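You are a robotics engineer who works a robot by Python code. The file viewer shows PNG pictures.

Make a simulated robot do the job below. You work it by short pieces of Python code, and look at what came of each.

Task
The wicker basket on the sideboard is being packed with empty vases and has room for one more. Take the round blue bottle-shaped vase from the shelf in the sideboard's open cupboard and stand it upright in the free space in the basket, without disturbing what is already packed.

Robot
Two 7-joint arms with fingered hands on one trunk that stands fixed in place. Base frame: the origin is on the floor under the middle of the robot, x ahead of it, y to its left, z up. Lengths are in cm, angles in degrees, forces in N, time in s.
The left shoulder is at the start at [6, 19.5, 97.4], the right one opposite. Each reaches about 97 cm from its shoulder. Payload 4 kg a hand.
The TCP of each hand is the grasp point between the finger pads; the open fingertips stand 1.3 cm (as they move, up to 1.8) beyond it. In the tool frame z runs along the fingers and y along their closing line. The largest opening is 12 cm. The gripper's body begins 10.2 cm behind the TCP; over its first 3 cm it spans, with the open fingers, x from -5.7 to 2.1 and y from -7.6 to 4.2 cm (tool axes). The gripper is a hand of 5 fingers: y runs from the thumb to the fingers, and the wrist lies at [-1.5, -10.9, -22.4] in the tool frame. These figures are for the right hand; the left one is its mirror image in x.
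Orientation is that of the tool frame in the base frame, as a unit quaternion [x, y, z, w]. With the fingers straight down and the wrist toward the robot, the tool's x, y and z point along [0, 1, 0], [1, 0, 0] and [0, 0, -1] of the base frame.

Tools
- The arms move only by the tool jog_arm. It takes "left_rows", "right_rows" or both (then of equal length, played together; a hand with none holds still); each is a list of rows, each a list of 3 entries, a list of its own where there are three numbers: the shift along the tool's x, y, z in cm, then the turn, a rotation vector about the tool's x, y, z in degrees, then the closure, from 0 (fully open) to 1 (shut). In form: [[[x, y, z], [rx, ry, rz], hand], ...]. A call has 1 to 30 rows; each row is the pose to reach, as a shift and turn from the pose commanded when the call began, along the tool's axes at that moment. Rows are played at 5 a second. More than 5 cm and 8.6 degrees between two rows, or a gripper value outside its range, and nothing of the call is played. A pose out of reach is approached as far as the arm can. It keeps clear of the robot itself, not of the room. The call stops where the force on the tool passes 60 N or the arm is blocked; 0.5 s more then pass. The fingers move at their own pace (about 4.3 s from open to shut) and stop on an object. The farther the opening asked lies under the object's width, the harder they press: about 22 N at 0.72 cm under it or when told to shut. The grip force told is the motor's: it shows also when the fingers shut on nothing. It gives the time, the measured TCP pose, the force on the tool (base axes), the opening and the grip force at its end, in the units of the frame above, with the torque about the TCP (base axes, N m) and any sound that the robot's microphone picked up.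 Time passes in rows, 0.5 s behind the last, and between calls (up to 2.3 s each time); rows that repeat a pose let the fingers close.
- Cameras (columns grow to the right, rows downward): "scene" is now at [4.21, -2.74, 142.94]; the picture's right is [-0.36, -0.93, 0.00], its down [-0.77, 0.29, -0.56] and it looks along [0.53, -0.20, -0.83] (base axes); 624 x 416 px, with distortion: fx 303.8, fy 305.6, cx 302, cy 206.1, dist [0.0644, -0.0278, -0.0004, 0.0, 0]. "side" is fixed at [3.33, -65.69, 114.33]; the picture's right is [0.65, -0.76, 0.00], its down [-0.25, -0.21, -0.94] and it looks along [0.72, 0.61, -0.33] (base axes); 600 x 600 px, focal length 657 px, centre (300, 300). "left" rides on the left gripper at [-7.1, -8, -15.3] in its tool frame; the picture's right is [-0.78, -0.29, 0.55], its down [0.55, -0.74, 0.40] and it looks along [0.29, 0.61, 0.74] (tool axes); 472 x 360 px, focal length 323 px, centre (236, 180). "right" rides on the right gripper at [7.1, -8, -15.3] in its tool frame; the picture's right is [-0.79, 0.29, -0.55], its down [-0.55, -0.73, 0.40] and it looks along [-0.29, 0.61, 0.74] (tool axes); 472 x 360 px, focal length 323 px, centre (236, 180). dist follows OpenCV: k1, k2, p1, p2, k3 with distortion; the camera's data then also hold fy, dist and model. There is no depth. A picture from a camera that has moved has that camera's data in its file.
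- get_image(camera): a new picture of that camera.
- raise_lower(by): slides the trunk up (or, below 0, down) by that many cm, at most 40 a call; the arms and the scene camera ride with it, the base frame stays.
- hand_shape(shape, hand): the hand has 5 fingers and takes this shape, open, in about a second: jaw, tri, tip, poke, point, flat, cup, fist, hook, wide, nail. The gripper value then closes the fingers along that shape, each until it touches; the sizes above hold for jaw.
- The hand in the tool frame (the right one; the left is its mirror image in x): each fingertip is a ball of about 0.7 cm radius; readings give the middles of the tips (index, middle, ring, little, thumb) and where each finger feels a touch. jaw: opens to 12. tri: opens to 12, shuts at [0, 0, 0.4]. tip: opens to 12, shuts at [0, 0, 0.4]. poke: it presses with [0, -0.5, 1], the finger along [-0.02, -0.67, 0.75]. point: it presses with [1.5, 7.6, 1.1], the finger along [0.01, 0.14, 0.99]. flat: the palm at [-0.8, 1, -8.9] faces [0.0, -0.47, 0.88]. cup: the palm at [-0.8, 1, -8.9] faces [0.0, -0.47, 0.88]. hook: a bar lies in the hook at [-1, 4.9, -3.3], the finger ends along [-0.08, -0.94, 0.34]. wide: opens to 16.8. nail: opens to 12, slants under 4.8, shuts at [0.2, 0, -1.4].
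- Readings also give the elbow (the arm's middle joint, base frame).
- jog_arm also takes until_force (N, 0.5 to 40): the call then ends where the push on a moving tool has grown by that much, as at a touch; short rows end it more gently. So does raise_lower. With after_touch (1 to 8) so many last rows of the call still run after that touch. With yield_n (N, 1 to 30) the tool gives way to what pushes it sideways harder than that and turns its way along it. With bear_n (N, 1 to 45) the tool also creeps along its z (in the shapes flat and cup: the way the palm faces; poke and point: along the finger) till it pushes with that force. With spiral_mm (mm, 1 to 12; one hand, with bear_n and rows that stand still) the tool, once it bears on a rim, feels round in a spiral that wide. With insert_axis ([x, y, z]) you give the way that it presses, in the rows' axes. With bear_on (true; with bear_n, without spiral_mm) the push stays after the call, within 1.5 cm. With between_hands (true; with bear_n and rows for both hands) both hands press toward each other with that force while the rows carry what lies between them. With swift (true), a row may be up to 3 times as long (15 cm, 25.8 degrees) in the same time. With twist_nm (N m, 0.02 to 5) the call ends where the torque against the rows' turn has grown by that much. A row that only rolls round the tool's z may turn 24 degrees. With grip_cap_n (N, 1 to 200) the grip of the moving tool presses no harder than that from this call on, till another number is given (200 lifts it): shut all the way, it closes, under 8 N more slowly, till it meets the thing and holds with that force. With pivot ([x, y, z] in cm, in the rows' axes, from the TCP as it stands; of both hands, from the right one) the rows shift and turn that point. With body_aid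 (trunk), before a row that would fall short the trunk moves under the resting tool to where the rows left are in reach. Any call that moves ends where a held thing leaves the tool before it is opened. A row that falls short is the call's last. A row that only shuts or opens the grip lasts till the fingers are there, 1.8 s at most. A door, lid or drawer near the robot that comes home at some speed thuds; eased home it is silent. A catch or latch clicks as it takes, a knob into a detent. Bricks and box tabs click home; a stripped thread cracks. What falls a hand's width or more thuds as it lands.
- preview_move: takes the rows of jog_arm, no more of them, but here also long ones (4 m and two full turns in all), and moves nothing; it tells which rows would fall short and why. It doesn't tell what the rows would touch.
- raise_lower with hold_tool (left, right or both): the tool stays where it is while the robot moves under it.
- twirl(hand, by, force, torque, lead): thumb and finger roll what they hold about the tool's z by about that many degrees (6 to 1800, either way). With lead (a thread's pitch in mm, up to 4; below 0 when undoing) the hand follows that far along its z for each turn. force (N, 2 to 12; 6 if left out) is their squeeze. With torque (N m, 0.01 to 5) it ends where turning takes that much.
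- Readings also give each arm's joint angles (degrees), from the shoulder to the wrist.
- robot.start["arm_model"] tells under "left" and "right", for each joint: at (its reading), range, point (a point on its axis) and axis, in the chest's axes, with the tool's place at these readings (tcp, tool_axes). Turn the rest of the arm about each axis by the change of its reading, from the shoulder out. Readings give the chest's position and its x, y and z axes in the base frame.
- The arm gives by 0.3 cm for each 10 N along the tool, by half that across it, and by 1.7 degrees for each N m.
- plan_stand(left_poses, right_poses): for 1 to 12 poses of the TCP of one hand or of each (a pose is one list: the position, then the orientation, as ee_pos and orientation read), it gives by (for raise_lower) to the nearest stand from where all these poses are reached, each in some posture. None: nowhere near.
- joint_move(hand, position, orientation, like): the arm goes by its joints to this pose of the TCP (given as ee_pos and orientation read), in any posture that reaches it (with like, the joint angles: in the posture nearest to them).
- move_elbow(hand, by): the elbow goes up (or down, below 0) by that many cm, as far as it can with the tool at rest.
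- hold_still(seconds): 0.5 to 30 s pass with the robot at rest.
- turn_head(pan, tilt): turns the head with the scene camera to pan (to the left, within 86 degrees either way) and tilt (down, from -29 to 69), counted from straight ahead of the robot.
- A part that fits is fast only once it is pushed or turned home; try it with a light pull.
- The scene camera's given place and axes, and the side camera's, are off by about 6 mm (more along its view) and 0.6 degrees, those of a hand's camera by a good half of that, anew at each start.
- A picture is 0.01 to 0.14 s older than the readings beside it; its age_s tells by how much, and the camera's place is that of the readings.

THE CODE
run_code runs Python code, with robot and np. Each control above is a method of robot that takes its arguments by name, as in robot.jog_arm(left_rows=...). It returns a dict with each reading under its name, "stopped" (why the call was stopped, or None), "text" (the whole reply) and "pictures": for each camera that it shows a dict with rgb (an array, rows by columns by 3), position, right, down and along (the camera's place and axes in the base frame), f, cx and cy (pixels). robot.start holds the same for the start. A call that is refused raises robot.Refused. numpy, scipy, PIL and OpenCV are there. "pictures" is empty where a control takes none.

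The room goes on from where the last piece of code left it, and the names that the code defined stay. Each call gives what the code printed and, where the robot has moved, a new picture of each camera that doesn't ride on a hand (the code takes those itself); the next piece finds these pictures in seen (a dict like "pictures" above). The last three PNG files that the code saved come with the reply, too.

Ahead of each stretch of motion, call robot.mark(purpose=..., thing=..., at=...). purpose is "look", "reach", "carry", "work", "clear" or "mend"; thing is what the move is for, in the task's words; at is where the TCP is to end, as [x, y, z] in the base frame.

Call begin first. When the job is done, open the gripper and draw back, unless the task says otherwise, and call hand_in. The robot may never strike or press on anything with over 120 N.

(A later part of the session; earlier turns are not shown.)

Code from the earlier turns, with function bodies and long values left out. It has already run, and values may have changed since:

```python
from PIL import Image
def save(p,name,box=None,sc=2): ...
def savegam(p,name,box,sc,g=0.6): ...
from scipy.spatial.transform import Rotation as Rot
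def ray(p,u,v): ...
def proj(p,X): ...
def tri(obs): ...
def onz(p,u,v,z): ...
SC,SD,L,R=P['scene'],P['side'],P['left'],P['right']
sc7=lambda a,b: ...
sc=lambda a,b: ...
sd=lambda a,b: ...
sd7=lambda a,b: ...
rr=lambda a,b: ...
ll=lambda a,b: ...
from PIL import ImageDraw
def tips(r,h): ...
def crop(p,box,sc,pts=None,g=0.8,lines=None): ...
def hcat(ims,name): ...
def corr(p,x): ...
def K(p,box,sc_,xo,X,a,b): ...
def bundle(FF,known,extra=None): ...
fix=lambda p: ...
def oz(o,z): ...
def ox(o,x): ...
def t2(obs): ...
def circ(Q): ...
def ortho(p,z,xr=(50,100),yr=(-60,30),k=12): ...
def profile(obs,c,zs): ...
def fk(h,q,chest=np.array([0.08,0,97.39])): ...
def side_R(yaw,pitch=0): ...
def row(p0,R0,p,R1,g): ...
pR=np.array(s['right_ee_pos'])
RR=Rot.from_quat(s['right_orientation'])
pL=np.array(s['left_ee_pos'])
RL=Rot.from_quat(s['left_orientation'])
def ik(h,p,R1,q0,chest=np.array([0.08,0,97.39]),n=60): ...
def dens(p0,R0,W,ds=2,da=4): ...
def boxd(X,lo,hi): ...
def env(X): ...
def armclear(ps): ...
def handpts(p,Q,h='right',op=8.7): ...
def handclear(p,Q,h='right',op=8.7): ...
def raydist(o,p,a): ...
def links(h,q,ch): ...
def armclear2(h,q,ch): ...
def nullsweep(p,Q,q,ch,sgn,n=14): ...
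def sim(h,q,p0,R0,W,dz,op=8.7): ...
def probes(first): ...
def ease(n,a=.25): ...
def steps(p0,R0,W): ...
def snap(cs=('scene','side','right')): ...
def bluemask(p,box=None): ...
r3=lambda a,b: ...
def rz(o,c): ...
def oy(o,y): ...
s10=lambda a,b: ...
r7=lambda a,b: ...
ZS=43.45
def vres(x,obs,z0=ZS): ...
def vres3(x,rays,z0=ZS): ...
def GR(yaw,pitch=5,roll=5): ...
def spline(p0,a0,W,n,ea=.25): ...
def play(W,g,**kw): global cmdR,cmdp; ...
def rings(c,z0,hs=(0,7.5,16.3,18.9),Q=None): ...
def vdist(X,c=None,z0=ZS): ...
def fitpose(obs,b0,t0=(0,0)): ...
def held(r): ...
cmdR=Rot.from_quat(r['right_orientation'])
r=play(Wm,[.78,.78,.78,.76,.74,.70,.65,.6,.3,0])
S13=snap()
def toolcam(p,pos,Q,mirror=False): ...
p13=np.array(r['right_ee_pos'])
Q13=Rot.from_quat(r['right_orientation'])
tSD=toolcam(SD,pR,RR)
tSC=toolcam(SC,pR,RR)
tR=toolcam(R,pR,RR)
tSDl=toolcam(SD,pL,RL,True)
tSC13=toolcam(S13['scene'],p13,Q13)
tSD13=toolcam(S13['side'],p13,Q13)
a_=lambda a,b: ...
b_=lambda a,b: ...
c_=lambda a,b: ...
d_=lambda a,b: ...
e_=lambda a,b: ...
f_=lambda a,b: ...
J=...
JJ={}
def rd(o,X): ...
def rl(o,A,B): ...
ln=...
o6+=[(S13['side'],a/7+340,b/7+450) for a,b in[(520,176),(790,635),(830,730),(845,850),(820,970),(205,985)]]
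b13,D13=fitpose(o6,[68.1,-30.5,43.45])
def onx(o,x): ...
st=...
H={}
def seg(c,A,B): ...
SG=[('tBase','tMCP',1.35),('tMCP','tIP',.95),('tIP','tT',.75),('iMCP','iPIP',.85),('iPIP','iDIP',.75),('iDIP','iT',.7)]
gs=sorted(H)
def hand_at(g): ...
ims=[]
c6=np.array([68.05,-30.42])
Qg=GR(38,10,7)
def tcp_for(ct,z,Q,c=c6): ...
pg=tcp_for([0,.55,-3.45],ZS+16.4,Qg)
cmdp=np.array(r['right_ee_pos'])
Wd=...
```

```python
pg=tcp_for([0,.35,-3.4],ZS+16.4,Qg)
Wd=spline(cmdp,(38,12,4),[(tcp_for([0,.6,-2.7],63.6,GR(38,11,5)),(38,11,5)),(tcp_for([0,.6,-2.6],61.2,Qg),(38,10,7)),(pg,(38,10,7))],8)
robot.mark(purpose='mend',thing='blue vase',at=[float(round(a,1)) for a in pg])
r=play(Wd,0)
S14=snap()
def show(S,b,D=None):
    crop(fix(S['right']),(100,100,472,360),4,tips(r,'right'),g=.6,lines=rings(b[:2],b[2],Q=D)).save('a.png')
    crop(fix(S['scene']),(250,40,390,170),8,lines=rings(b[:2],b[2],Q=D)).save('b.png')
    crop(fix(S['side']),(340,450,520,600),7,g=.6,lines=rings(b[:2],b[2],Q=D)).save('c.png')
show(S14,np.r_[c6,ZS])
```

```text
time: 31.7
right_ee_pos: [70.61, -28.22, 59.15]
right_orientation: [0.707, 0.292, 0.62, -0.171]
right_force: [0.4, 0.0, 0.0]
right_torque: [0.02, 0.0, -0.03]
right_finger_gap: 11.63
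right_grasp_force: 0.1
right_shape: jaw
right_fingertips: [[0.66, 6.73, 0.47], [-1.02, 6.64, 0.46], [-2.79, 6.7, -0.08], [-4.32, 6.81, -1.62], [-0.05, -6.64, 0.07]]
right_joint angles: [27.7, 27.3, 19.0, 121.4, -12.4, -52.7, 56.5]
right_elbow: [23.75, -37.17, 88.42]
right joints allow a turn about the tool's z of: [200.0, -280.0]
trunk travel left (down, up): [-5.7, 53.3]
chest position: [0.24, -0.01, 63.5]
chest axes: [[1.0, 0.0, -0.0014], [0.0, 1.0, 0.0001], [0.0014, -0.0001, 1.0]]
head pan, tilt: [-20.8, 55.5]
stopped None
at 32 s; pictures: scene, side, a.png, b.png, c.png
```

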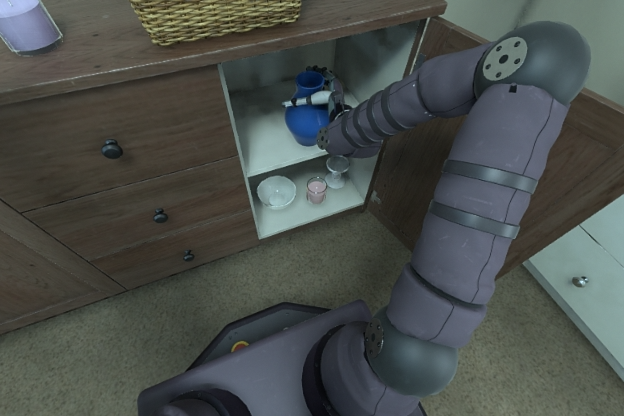

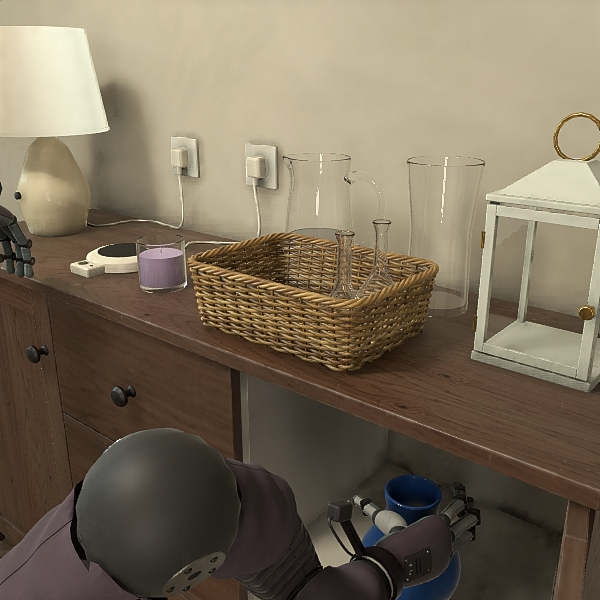

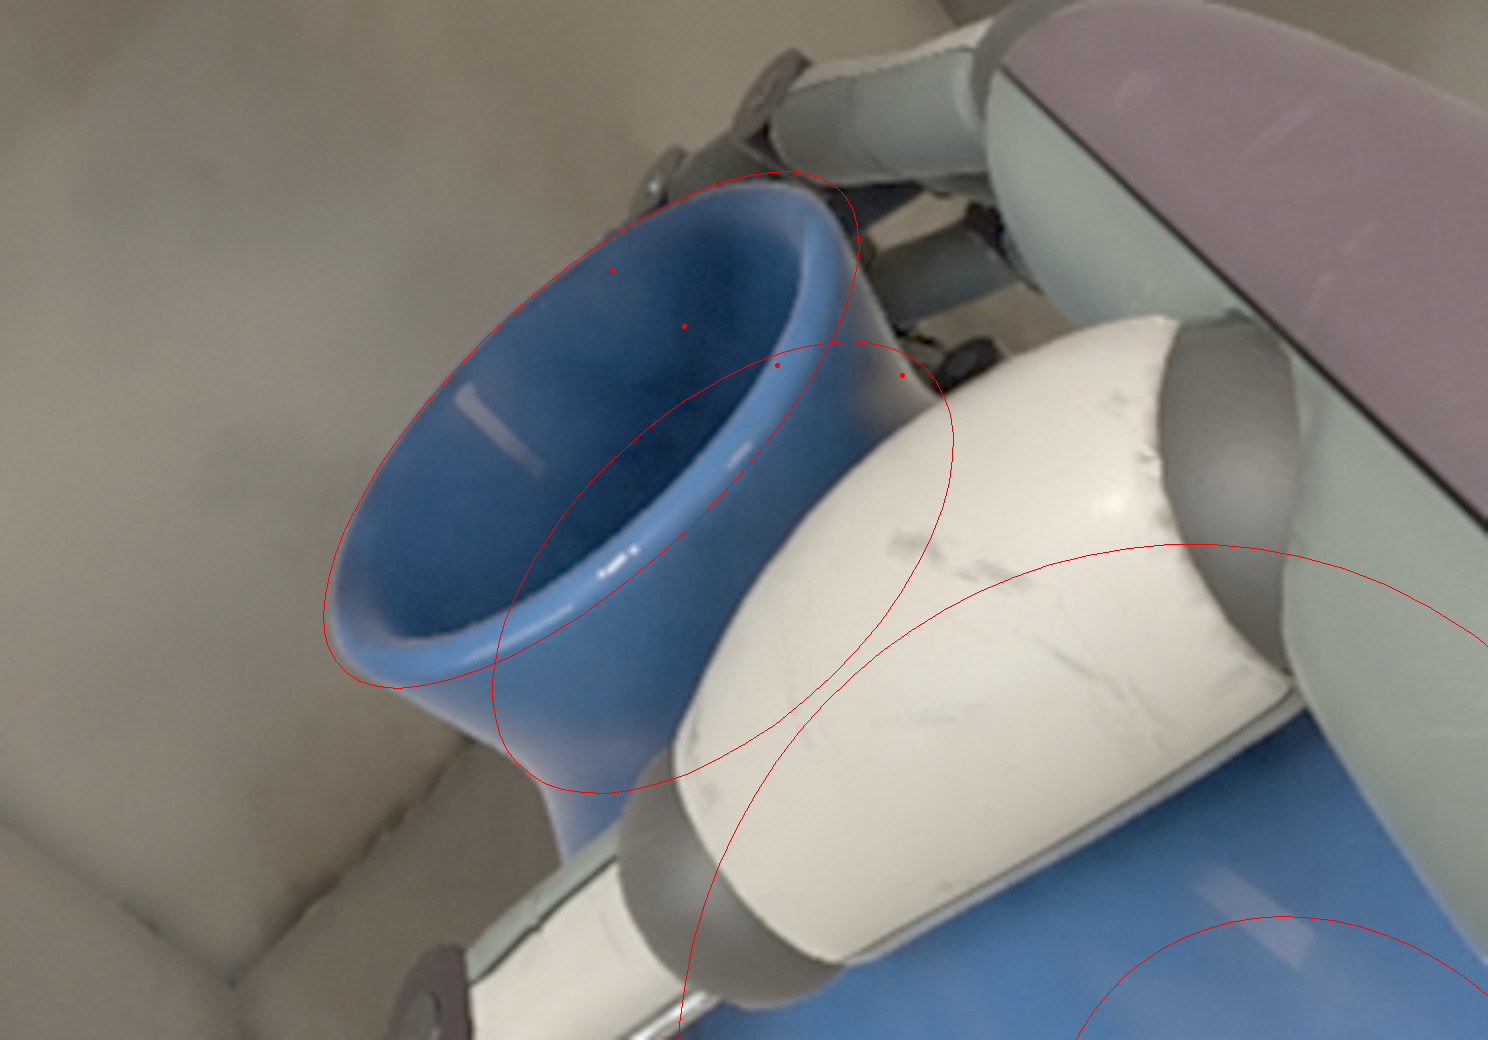

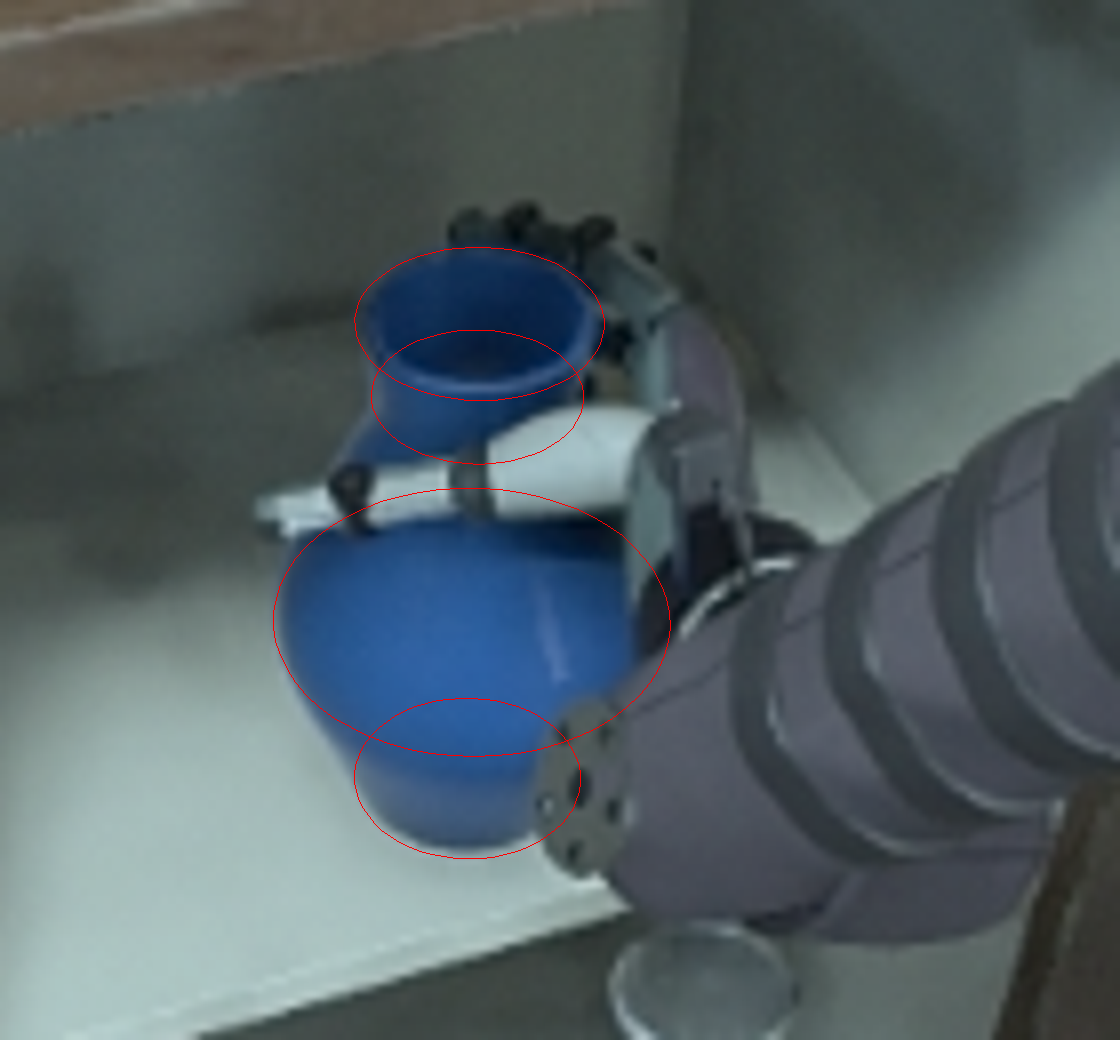

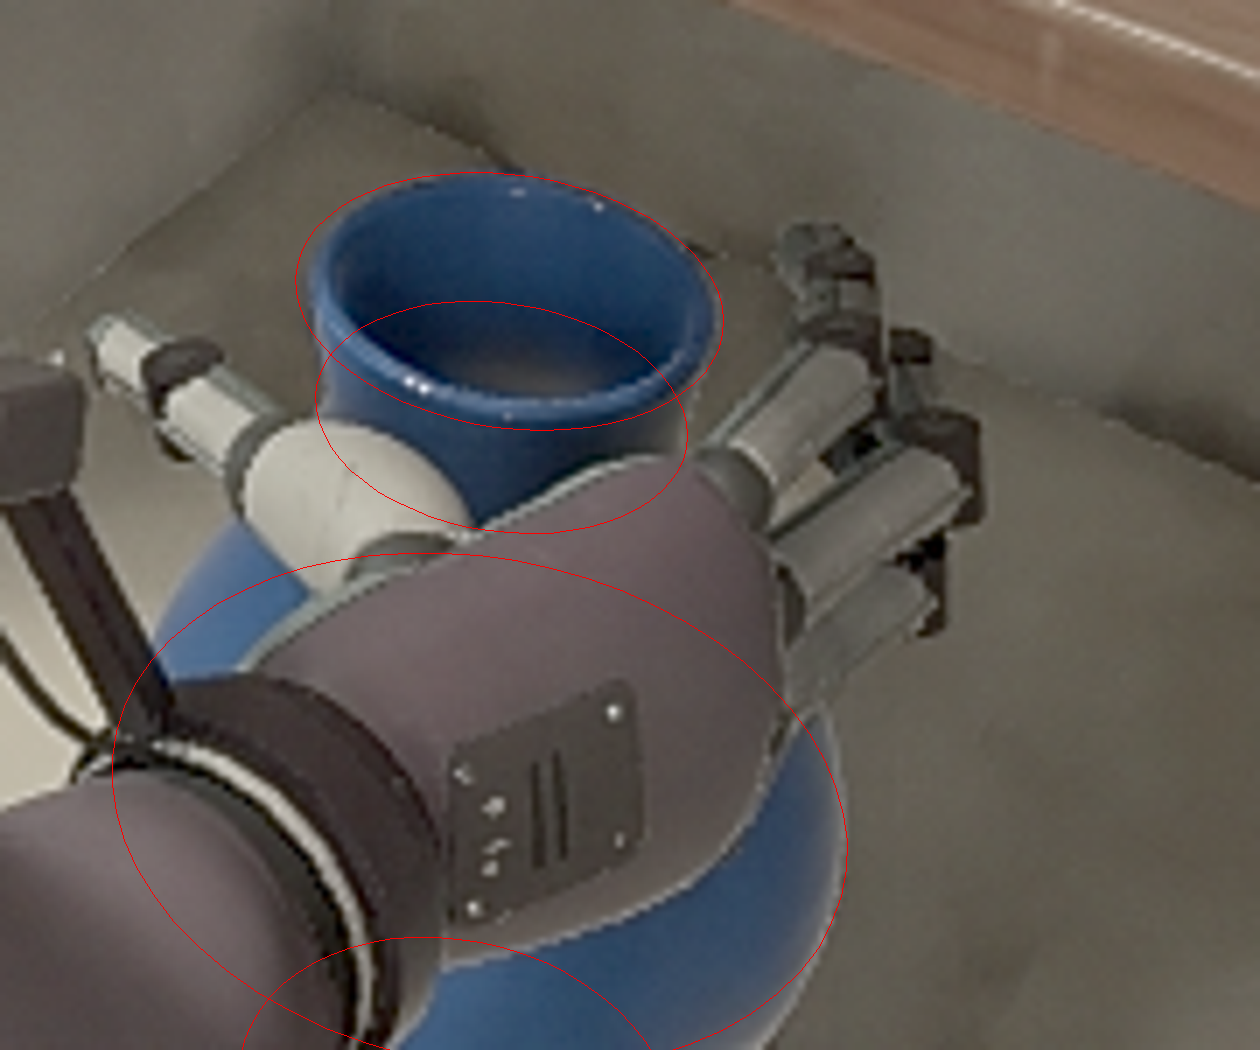

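```python
robot.mark(purpose='mend',thing='blue vase',at=[float(round(a,1)) for a in pg])
cmdp=np.array(r['right_ee_pos'])
r=play([(pg,Qg)]*4,[.1,.55,1,1])
S15=snap();show(S15,np.r_[c6,ZS])
def touchinfo(r,b,D=Rot.identity()):
    pm=np.array(r['right_ee_pos']);Qm=Rot.from_quat(r['right_orientation'])
    for t in r.get('right_touch',[]):
        if isinstance(t,list):
            X=D.inv().apply(pm+Qm.apply(t)-b);print('touch h',X[2].round(2),'r',np.hypot(*X[:2]).round(2),'az',np.degrees(np.arctan2(X[1],X[0])).round(0))
touchinfo(r,np.r_[c6,ZS])
```

```text
time: 34.3
right_ee_pos: [70.48, -27.97, 59.26]
right_orientation: [0.707, 0.294, 0.621, -0.17]
right_force: [1.3, 2.3, 2.2]
right_mean force: [0.89, 1.51, 1.18]
right_torque: [-0.09, -0.1, -0.02]
right_finger_gap: 3.89
right_grasp_force: 22.1
right_shape: jaw
right_fingertips: [[0.56, 2.43, 0.26], [-1.16, 2.37, 0.42], [-2.67, 3.85, -0.02], [-4.21, 5.24, -1.5], [0.08, -1.83, 0.16]]
right_touch: [[0.9, 4.01, -2.8], [-1.38, 2.15, -0.06], [-3.01, 3.43, -0.27], [-4.38, 4.93, -1.9], [0.04, -3.03, -2.82]]
right_joint angles: [27.5, 27.3, 19.1, 121.7, -12.0, -53.1, 56.2]
right_elbow: [23.7, -37.21, 88.68]
right joints allow a turn about the tool's z of: [200.0, -280.0]
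trunk travel left (down, up): [-5.7, 53.3]
chest position: [0.23, 0.0, 63.5]
chest axes: [[1.0, 0.0001, -0.0013], [-0.0001, 1.0, 0.0], [0.0013, 0.0, 1.0]]
head pan, tilt: [-20.8, 55.5]
stopped None
touch h 17.67 r 3.54 az -37.0
touch h 14.74 r 3.68 az 7.0
touch h 13.34 r 4.31 az -13.0
touch h 12.47 r 5.09 az -42.0
touch h 15.96 r 3.5 az 118.0
at 34 s; pictures: scene, side, a.png, b.png, c.png
```

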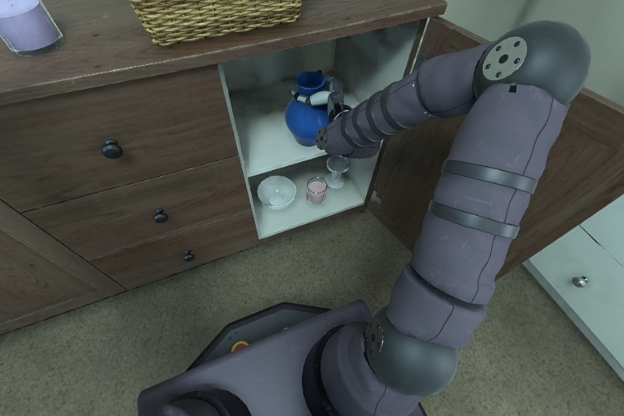

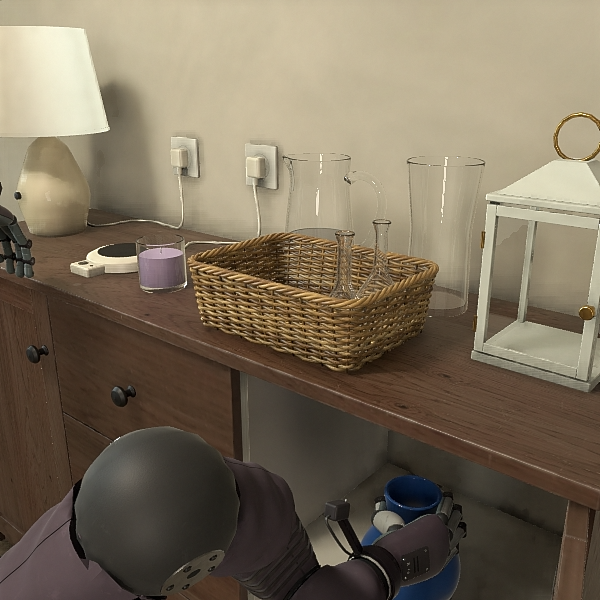

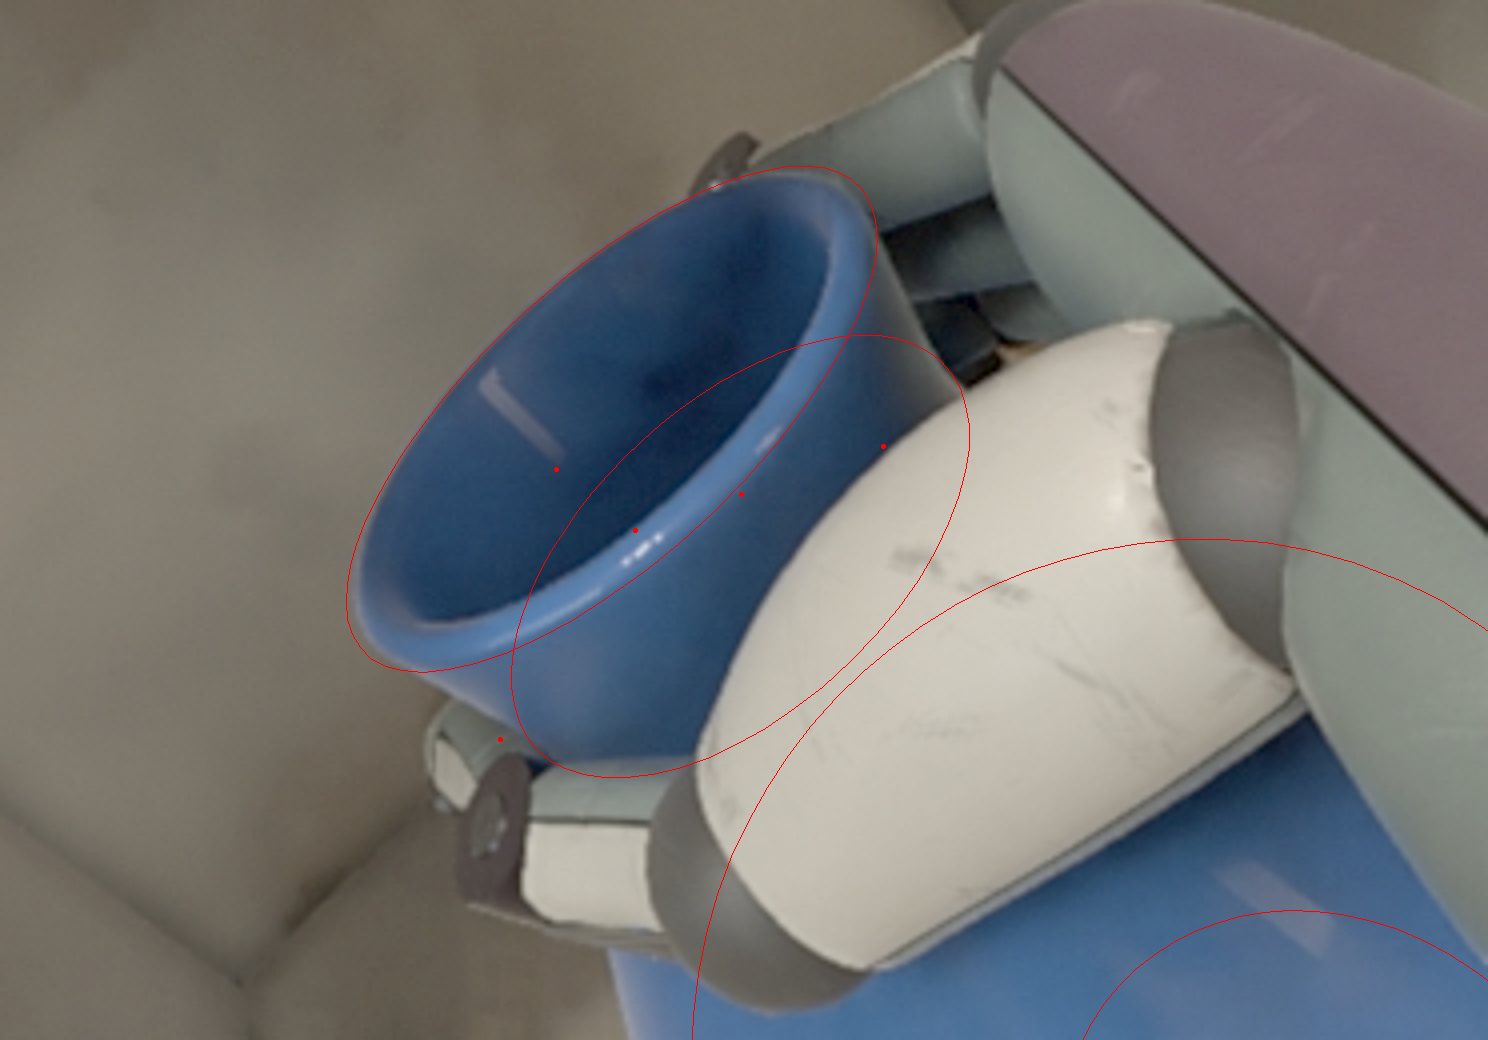

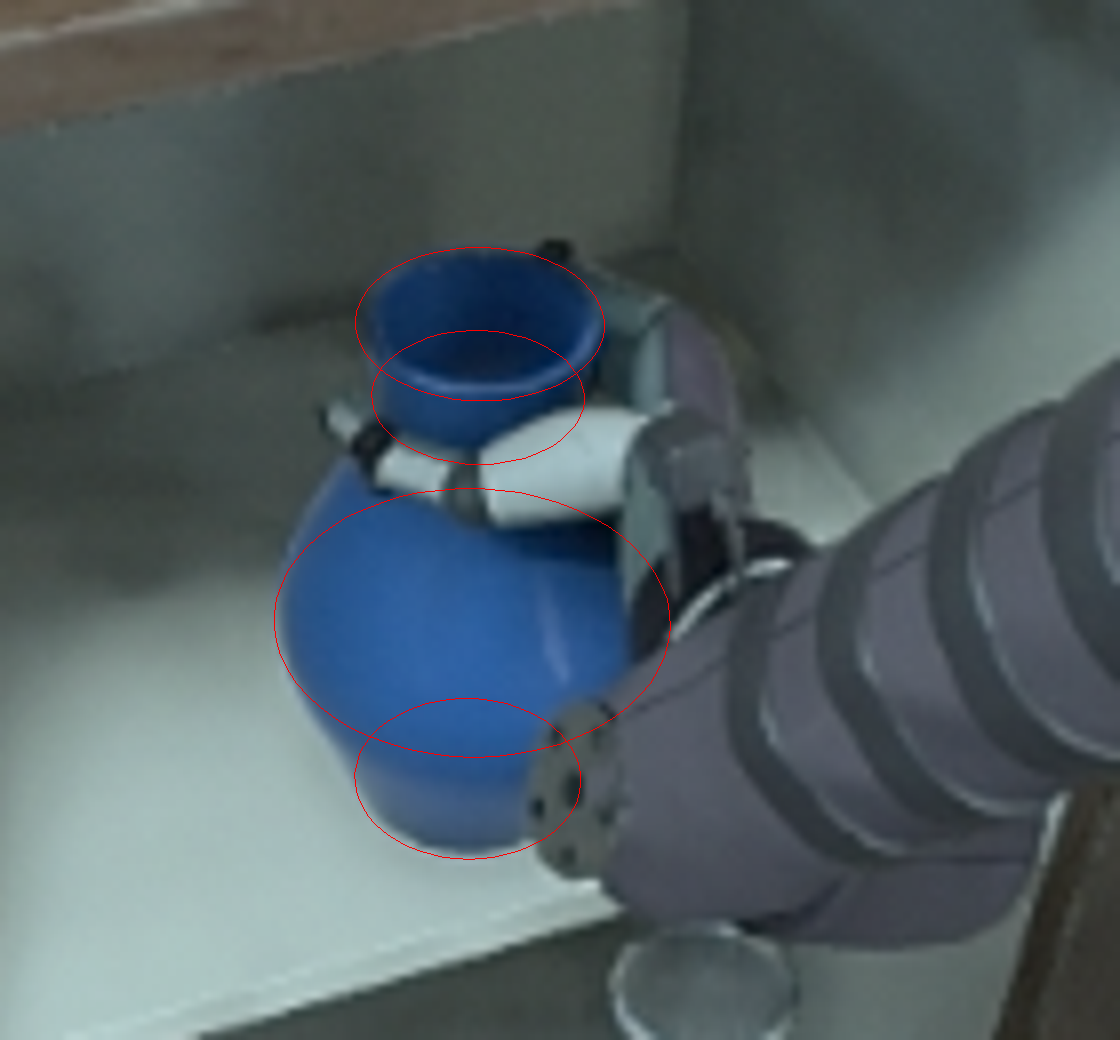

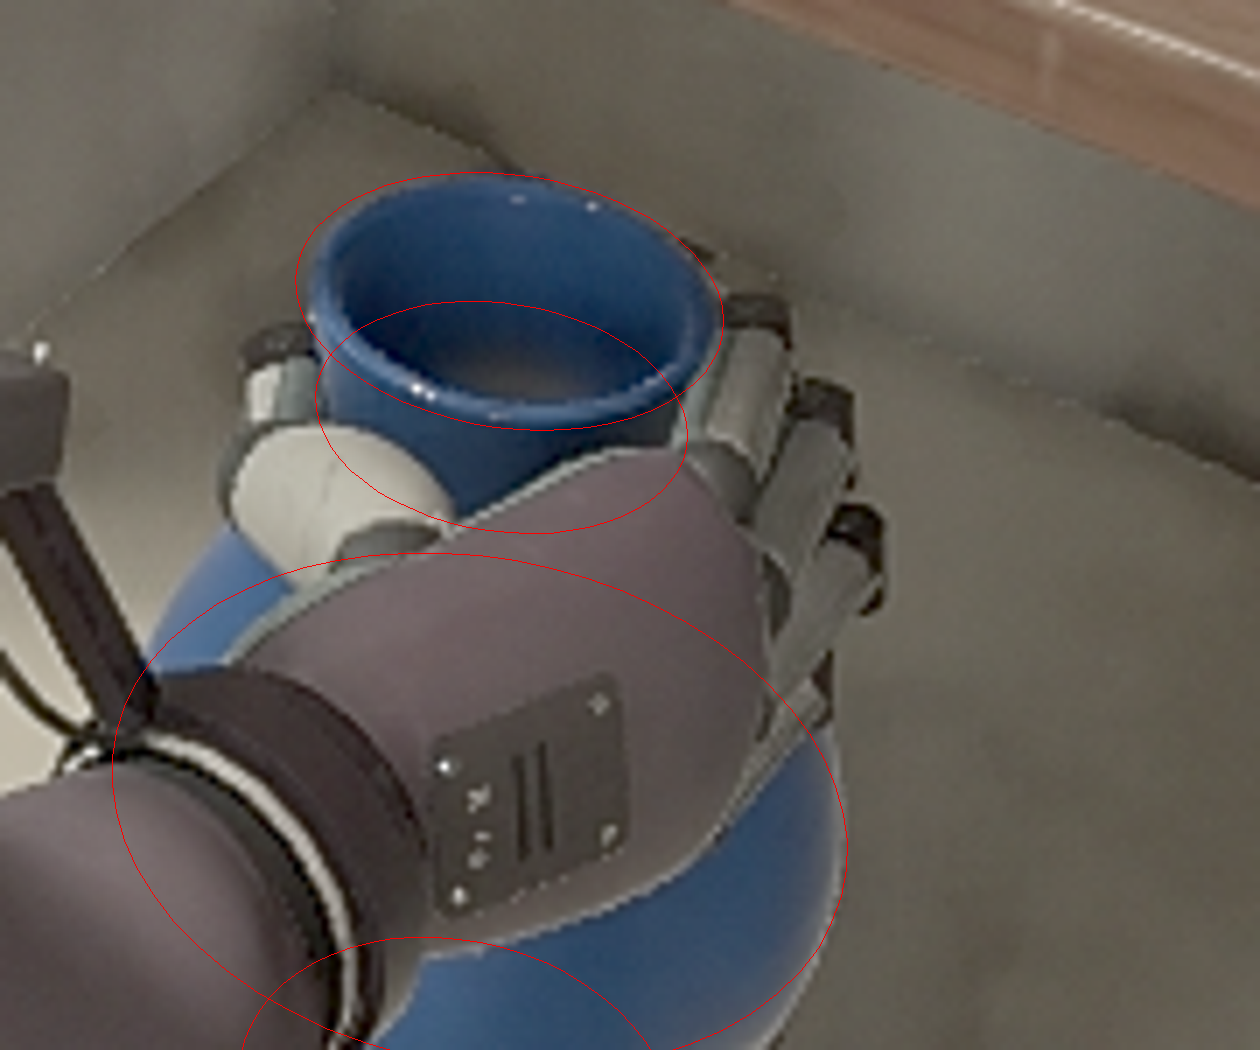

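```python
r15=r;Q15=Rot.from_quat(r['right_orientation']);bt=Q15.inv().apply(np.r_[c6,ZS]-np.array(r['right_ee_pos']));Dt=Q15.inv()
cmdp=np.array(r['right_ee_pos'])
robot.mark(purpose='carry',thing='blue vase',at=[float(round(a,1)) for a in cmdp+[0,0,2]])
r=play([(cmdp+[0,0,z],Qg) for z in(.3,.8,1.3,1.75,2)],1)
S16=snap();b,D=held(r);show(S16,b,D);touchinfo(r,b,D)
```

```text
time: 35.6
right_ee_pos: [70.43, -27.95, 61.19]
right_orientation: [0.706, 0.291, 0.622, -0.173]
right_force: [0.5, -0.5, -8.0]
right_torque: [0.21, -0.18, 0.0]
right_finger_gap: 3.81
right_grasp_force: 21.6
right_shape: jaw
right_fingertips: [[0.47, 2.53, 0.3], [-1.08, 2.32, 0.33], [-2.74, 3.81, -0.03], [-4.21, 5.24, -1.5], [0.05, -1.95, 0.21]]
right_touch: [[0.9, 4.02, -2.79], [-1.39, 2.19, -0.12], [-2.98, 3.45, -0.31], [-4.34, 4.95, -2.0], [-0.1, -2.92, -2.97]]
right_joint angles: [27.1, 24.7, 19.5, 121.9, -11.1, -51.0, 57.0]
right_elbow: [22.48, -36.39, 89.65]
right joints allow a turn about the tool's z of: [200.0, -280.0]
trunk travel left (down, up): [-5.7, 53.3]
chest position: [0.26, -0.02, 63.5]
chest axes: [[1.0, 0.0, -0.0018], [0.0, 1.0, 0.0003], [0.0018, -0.0003, 1.0]]
head pan, tilt: [-20.8, 55.5]
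stopped None
touch h 17.67 r 3.55 az -37.0
touch h 14.75 r 3.65 az 6.0
touch h 13.38 r 4.3 az -13.0
touch h 12.53 r 5.08 az -43.0
touch h 15.86 r 3.35 az 121.0
at 36 s; pictures: scene, side, a.png, b.png, c.png
```

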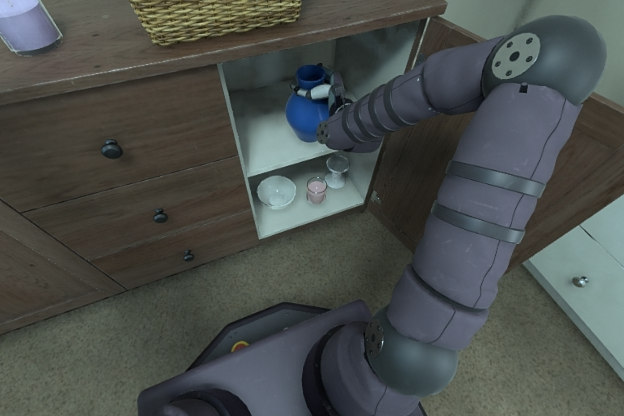

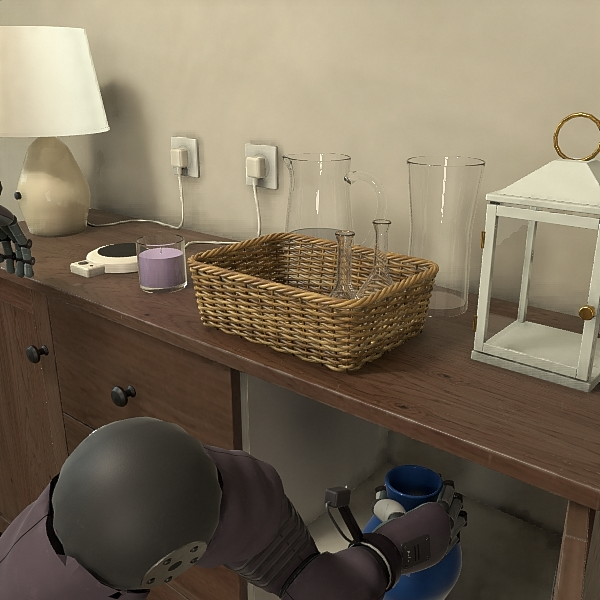

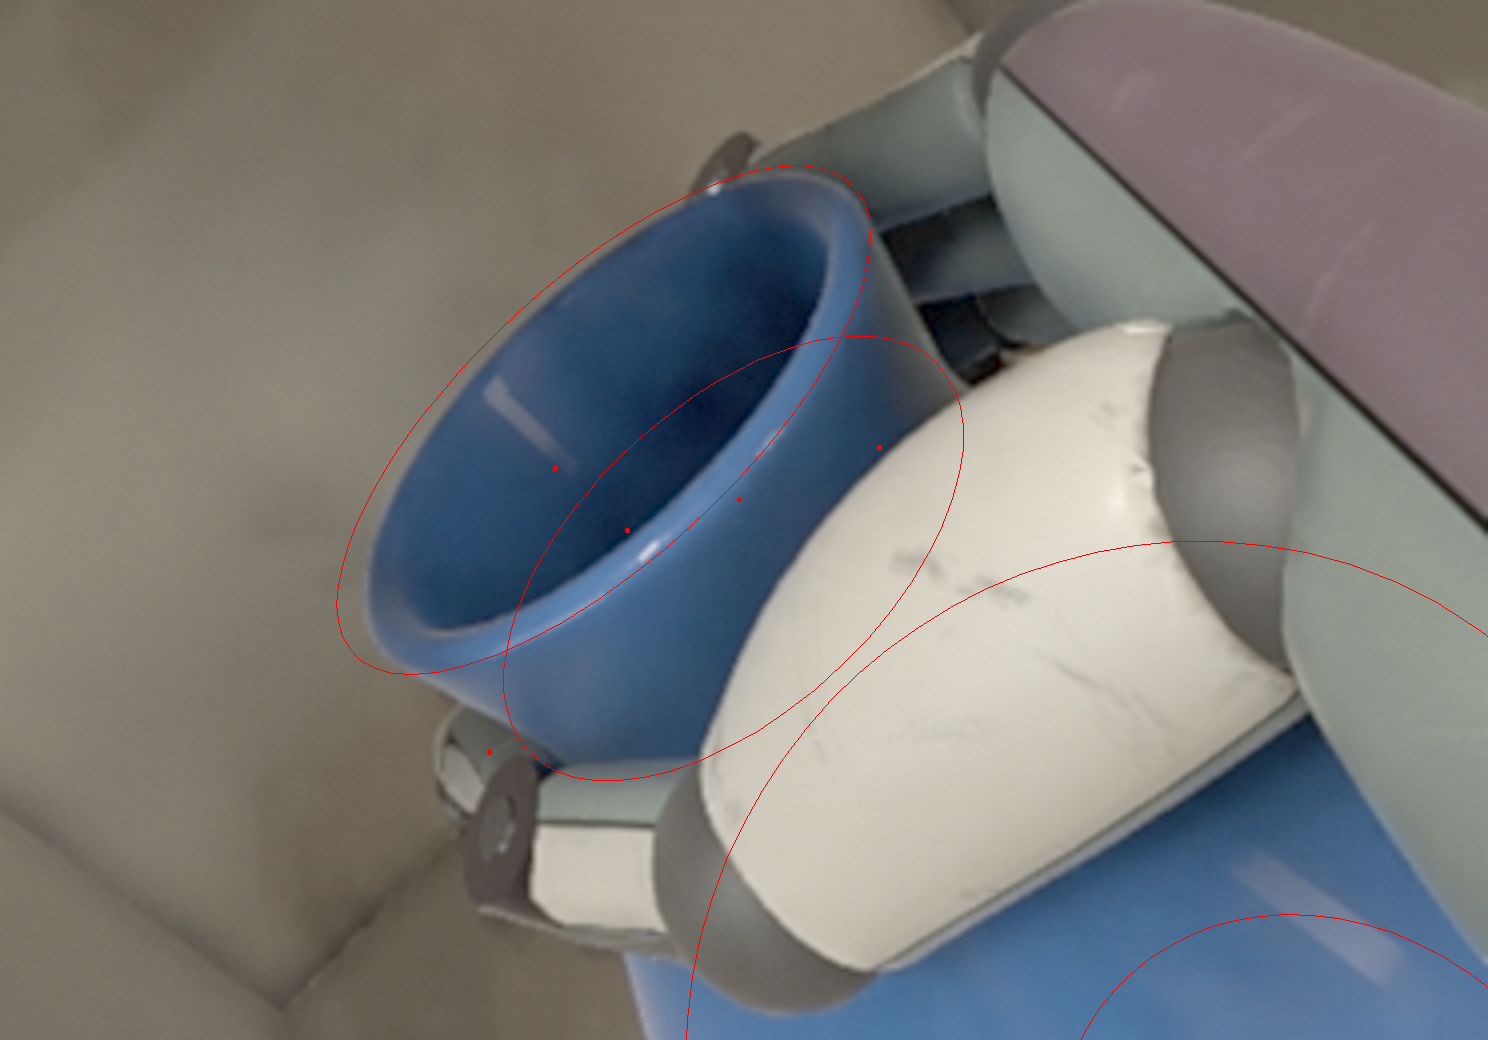

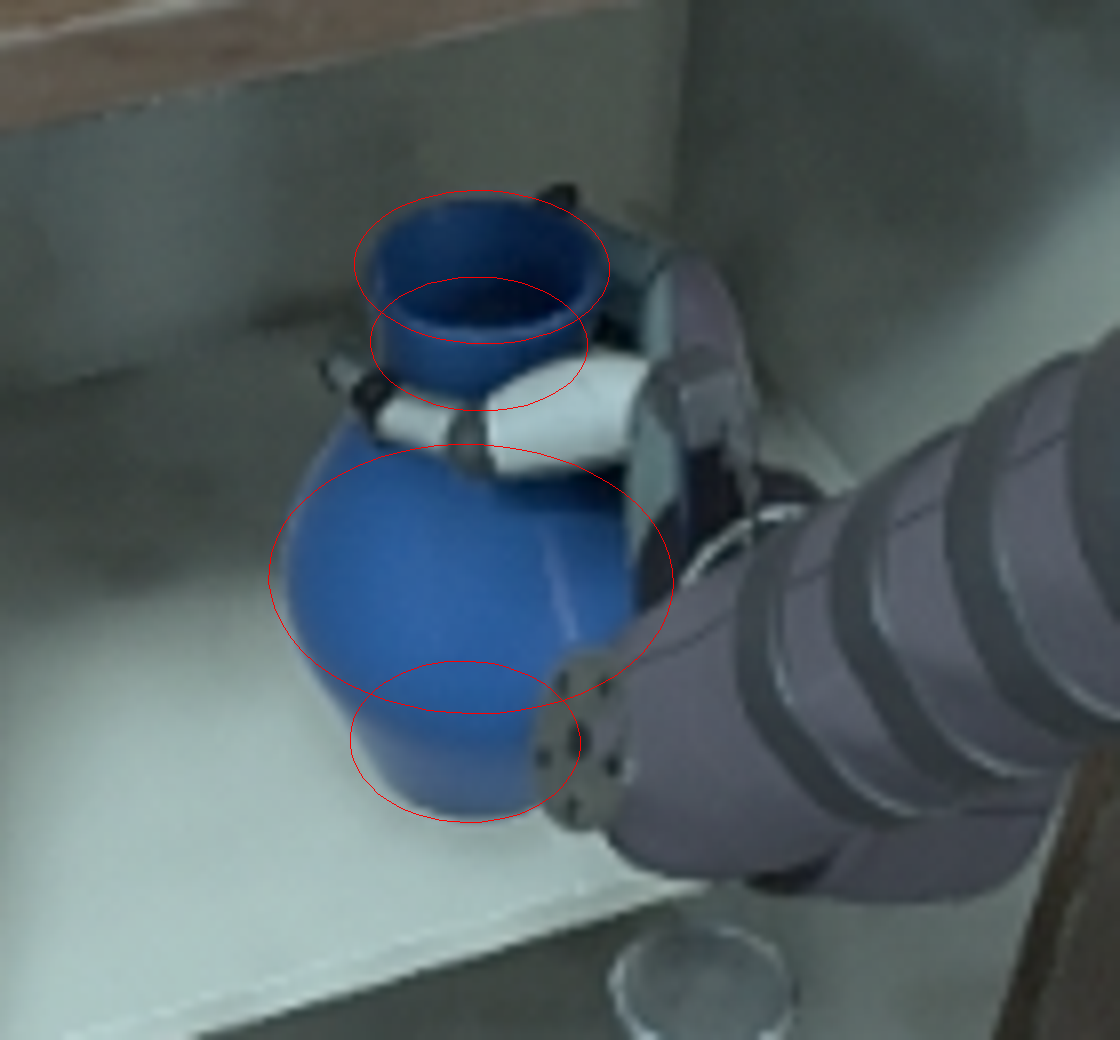

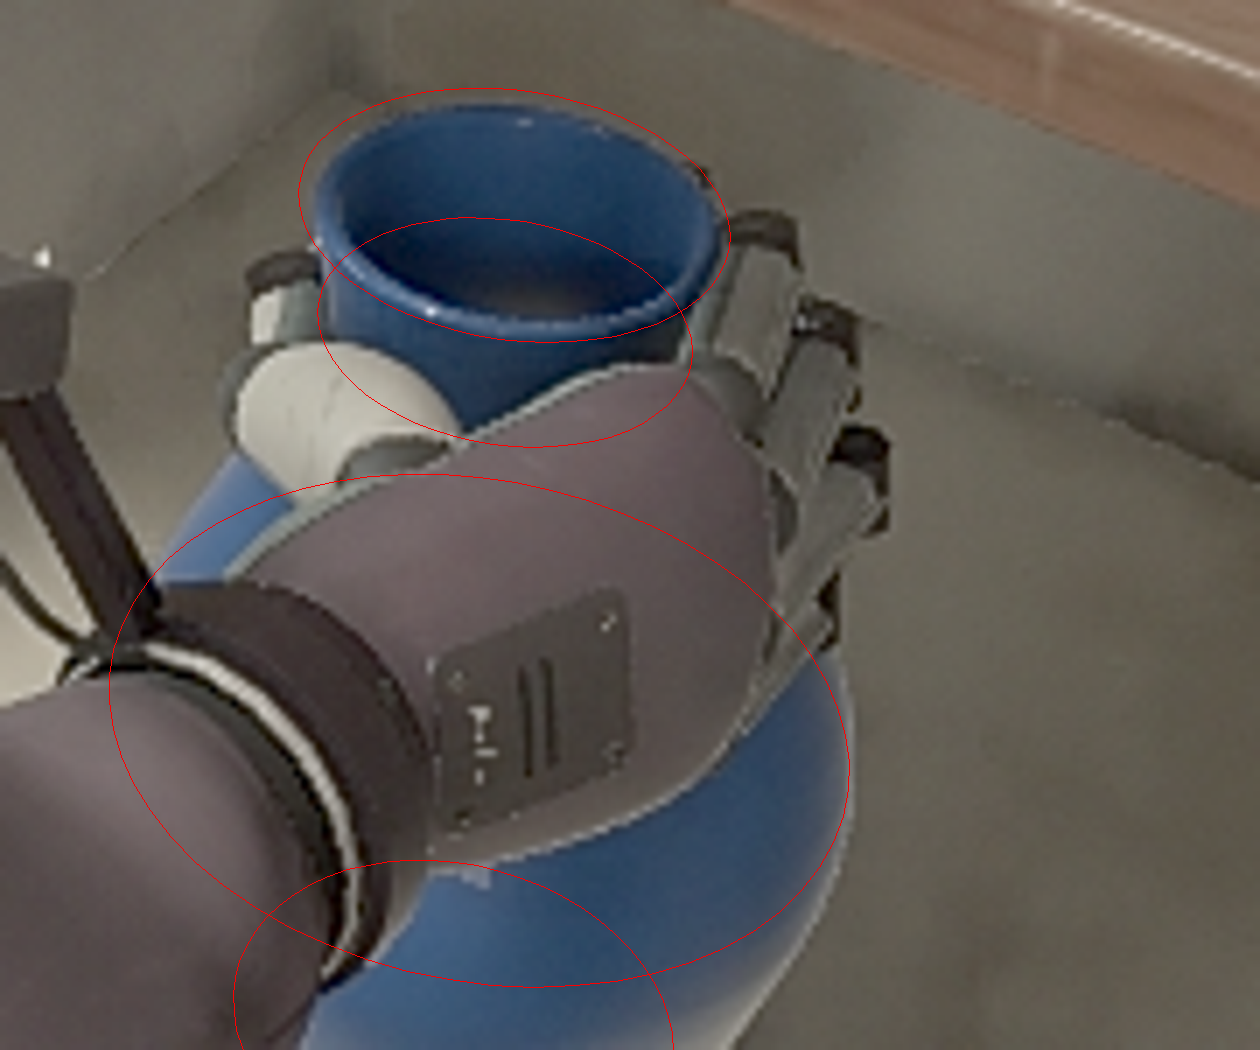

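```python
CT=np.array([0,.4,-3.5])
def vpath(c0,yaw0,W,n,ea=.25,pr=(10,7)):
    return [(p-Q.apply(CT),Q) for p,Q in spline(np.array(c0,float),(yaw0,)+pr,[(c,(y,)+pr) for c,y in W],n,ea)]
def vaseclear(p,Q):
    b=p+Q.apply(bt);D=Q*Dt
    X=np.concatenate(rings(b[:2],b[2],hs=np.linspace(0,18.9,12),Q=D));e=env(X);k=sorted(e,key=lambda k:e[k].min())[:2];return [(a,round(float(e[a].min()),1)) for a in k]
cmdp=np.array(r['right_ee_pos']);cn=cmdp+Qg.apply(CT);print(cn)
W1=vpath(cn,38,[([65.3,-29.5,62.1],46)],7,.35)
W2=vpath([65.3,-29.5,62.1],46,[([55,-29.5,62.5],60),([45.5,-30.5,63],74)],14)
qn=np.array(r['right_joint angles'])
q2=sim('right',qn,cmdp,cmdR,(W1+W2)[2::3],-34,7);print([vaseclear(*w) for w in (W1+W2)[2::3]])
print(robot.preview_move(right_rows=[row(cmdp,cmdR,p,Q,1) for p,Q in W1+W2])['text'])
W3=vpath([45.5,-30.5,103],74,[([49,-24,110],68),([57,-12,112],50),([69.2,-7.8,110.5],30)],20)
W4=vpath([69.2,-7.8,110.5],30,[([69.2,-7.8,97.2],30)],3)
sim('right',q2,W2[-1][0]+[0,0,40],W2[-1][1],W3[1::2]+W4,6,7);print([vaseclear(*w) for w in W3[1::2]])
robot.mark(purpose='carry',thing='blue vase',at=[float(round(a,1)) for a in W1[-1][0]])
r=play(W1,1)
S17=snap();b,D=held(r);show(S17,b,D);touchinfo(r,b,D)
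def diffpic(A,B,name):
    d=np.abs(np.asarray(A['rgb'],float)-np.asarray(B['rgb'],float))
    Image.fromarray(np.clip(d*4,0,255).astype(np.uint8)).resize((944,720)).save(name)
diffpic(S17['right'],S16['right'],'c.png')
```

```text
[ 67.9649626  -30.37972195  61.84577577]
[ 69. -27.  61.] q [ 29.  24.  20. 124. -17. -50.  60.] err 0.0 elb [ 22. -37.  90.] [('ceil', 15.8), ('top', 16.6)] ('ceil', 4.8)
[ 68. -27.  61.] q [ 32.  22.  20. 126. -24. -50.  65.] err 0.0 elb [ 21. -37.  90.] [('ceil', 16.2), ('top', 16.7)] ('ceil', 5.5)
[ 66. -27.  61.] q [ 33.  21.  20. 128. -29. -51.  67.] err 0.0 elb [ 20. -37.  91.] [('ceil', 16.7), ('top', 17.1)] ('top', 6.2)
[ 61. -26.  62.] q [ 40.  16.  19. 136. -45. -55.  76.] err 0.0 elb [ 17. -38.  92.] [('door', 17.3), ('top', 19.0)] ('top', 9.3)
[ 55. -26.  62.] q [ 46.  11.  16. 141. -62. -60.  84.] err 0.0 elb [ 14. -37.  93.] [('door', 15.9), ('rwall', 21.5)] ('ceil', 10.2)
[ 49. -27.  62.] q [ 52.   8.  11. 143. -81. -67.  91.] err 0.0 elb [ 12. -37.  94.] [('door', 13.9), ('rwall', 23.7)] ('ceil', 11.3)
[ 46. -27.  62.] q [ 55.   7.   9. 143. -90. -71.  93.] err 0.0 elb [ 11. -37.  94.] [('door', 12.9), ('rwall', 24.9)] ('door', 12.3)
[[('shelf', 2.0), ('ceil', 11.8)], [('shelf', 2.2), ('ceil', 11.7)], [('shelf', 2.2), ('ceil', 11.6)], [('shelf', 2.4), ('ceil', 11.4)], [('shelf', 4.2), ('ceil', 11.3)], [('shelf', 9.0), ('ceil', 12.9)], [('shelf', 11.4), ('top', 14.3)]]
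every row is in reach
right fingertips at the last pose, as now bent (base frame): [[48.5, -27.4, 63.1], [48.4, -27.7, 61.5], [49.9, -28.7, 60.2], [51.0, -30.8, 59.2], [44.3, -26.5, 62.1]]
[ 46. -26. 104.] q [ 54.   5.  10. 144. -88. -70.  94.] err 0.0 elb [ 10. -36. 134.] [('door', 30.0), ('basket', 30.2)] ('basket', 9.5)
[ 48. -24. 106.] q [ 50.  -1.  13. 146. -82. -66.  97.] err 0.0 elb [  9. -33. 136.] [('basket', 30.1), ('top', 33.6)] ('basket', 11.6)
[ 50. -21. 109.] q [ 45.  -5.  19. 147. -69. -60.  96.] err 1.3 elb [  7. -31. 137.] [('basket', 29.9), ('gv1', 33.0)] ('gv1', 11.3)
[ 52. -17. 110.] q [ 38.  -6.  26. 147. -48. -52.  89.] err 2.5 elb [  7. -30. 137.] [('basket', 28.9), ('gv1', 30.6)] ('gv1', 10.6)
[ 55. -13. 111.] q [ 31.  -3.  36. 147. -19. -45.  72.] err 0.0 elb [  8. -30. 137.] [('basket', 27.8), ('gv1', 28.4)] ('gv1', 10.9)
[ 58.  -9. 111.] q [ 25.   3.  43. 139.   8. -44.  51.] err 0.0 elb [ 11. -31. 136.] [('basket', 26.7), ('gv1', 26.8)] ('gv1', 11.6)
[ 62.  -8. 111.] q [ 20.  12.  44. 131.  25. -49.  35.] err 0.0 elb [ 16. -32. 135.] [('gv1', 24.9), ('basket', 25.0)] ('gv1', 11.6)
[ 67.  -6. 111.] q [ 14.  22.  42. 121.  34. -56.  24.] err 0.0 elb [ 22. -32. 133.] [('basket', 22.8), ('gv1', 22.9)] ('gv1', 11.6)
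[ 71.  -6. 110.] q [ 10.  29.  41. 114.  37. -61.  18.] err 0.0 elb [ 25. -31. 131.] [('basket', 21.2), ('gv1', 21.4)] ('gv1', 11.2)
[ 72.  -6. 110.] q [  9.  31.  40. 111.  37. -63.  17.] err 0.0 elb [ 27. -30. 130.] [('basket', 20.6), ('gv1', 20.9)] ('tall', 10.2)
[ 72.  -6. 106.] q [ 10.  35.  39. 112.  33. -66.  20.] err 0.0 elb [ 29. -30. 128.] [('basket', 16.9), ('gv1', 18.4)] ('gv1', 7.5)
[ 72.  -6. 100.] q [ 10.  42.  37. 114.  26. -72.  24.] err 0.0 elb [ 32. -30. 125.] [('basket', 11.6), ('gv1', 15.8)] ('gv1', 3.6)
[72. -6. 97.] q [ 10.  47.  35. 114.  22. -75.  27.] err 0.0 elb [ 34. -29. 123.] [('basket', 8.1), ('gv1', 14.9)] ('basket', 1.2)
[[('basket', 6.9), ('top', 9.7)], [('basket', 6.7), ('gv1', 11.5)], [('basket', 6.1), ('gv1', 9.5)], [('basket', 5.2), ('gv1', 7.4)], [('basket', 4.9), ('gv1', 6.1)], [('basket', 5.2), ('gv1', 5.6)], [('gv1', 5.1), ('basket', 5.1)], [('basket', 4.6), ('gv1', 5.1)], [('basket', 4.0), ('gv1', 5.7)], [('basket', 3.7), ('jug', 5.8)]]
time: 37.6
right_ee_pos: [67.25, -26.92, 61.73]
right_orientation: [0.685, 0.342, 0.607, -0.212]
right_force: [-0.9, 0.1, -7.5]
right_torque: [0.23, -0.16, 0.0]
right_finger_gap: 3.82
right_grasp_force: 21.7
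right_shape: jaw
right_fingertips: [[0.47, 2.53, 0.3], [-1.08, 2.32, 0.33], [-2.74, 3.81, -0.03], [-4.31, 5.17, -1.49], [0.1, -1.89, 0.11]]
right_touch: [[0.96, 4.02, -2.73], [-1.38, 2.04, -0.12], [-2.92, 3.38, -0.3], [-4.51, 4.8, -2.1], [0.03, -2.91, -2.98]]
right_joint angles: [31.9, 21.5, 20.2, 126.8, -25.2, -50.4, 65.0]
right_elbow: [20.26, -37.26, 90.6]
right joints allow a turn about the tool's z of: [190.0, -290.0]
trunk travel left (down, up): [-5.7, 53.3]
chest position: [0.26, -0.02, 63.5]
chest axes: [[1.0, 0.0, -0.0017], [0.0, 1.0, 0.0004], [0.0017, -0.0004, 1.0]]
head pan, tilt: [-20.8, 55.5]
stopped None
touch h 17.72 r 3.56 az -36.0
touch h 14.74 r 3.58 az 8.0
touch h 13.43 r 4.25 az -13.0
touch h 12.36 r 4.94 az -44.0
touch h 15.99 r 3.36 az 121.0
at 38 s; pictures: scene, side, a.png, b.png, c.png
```

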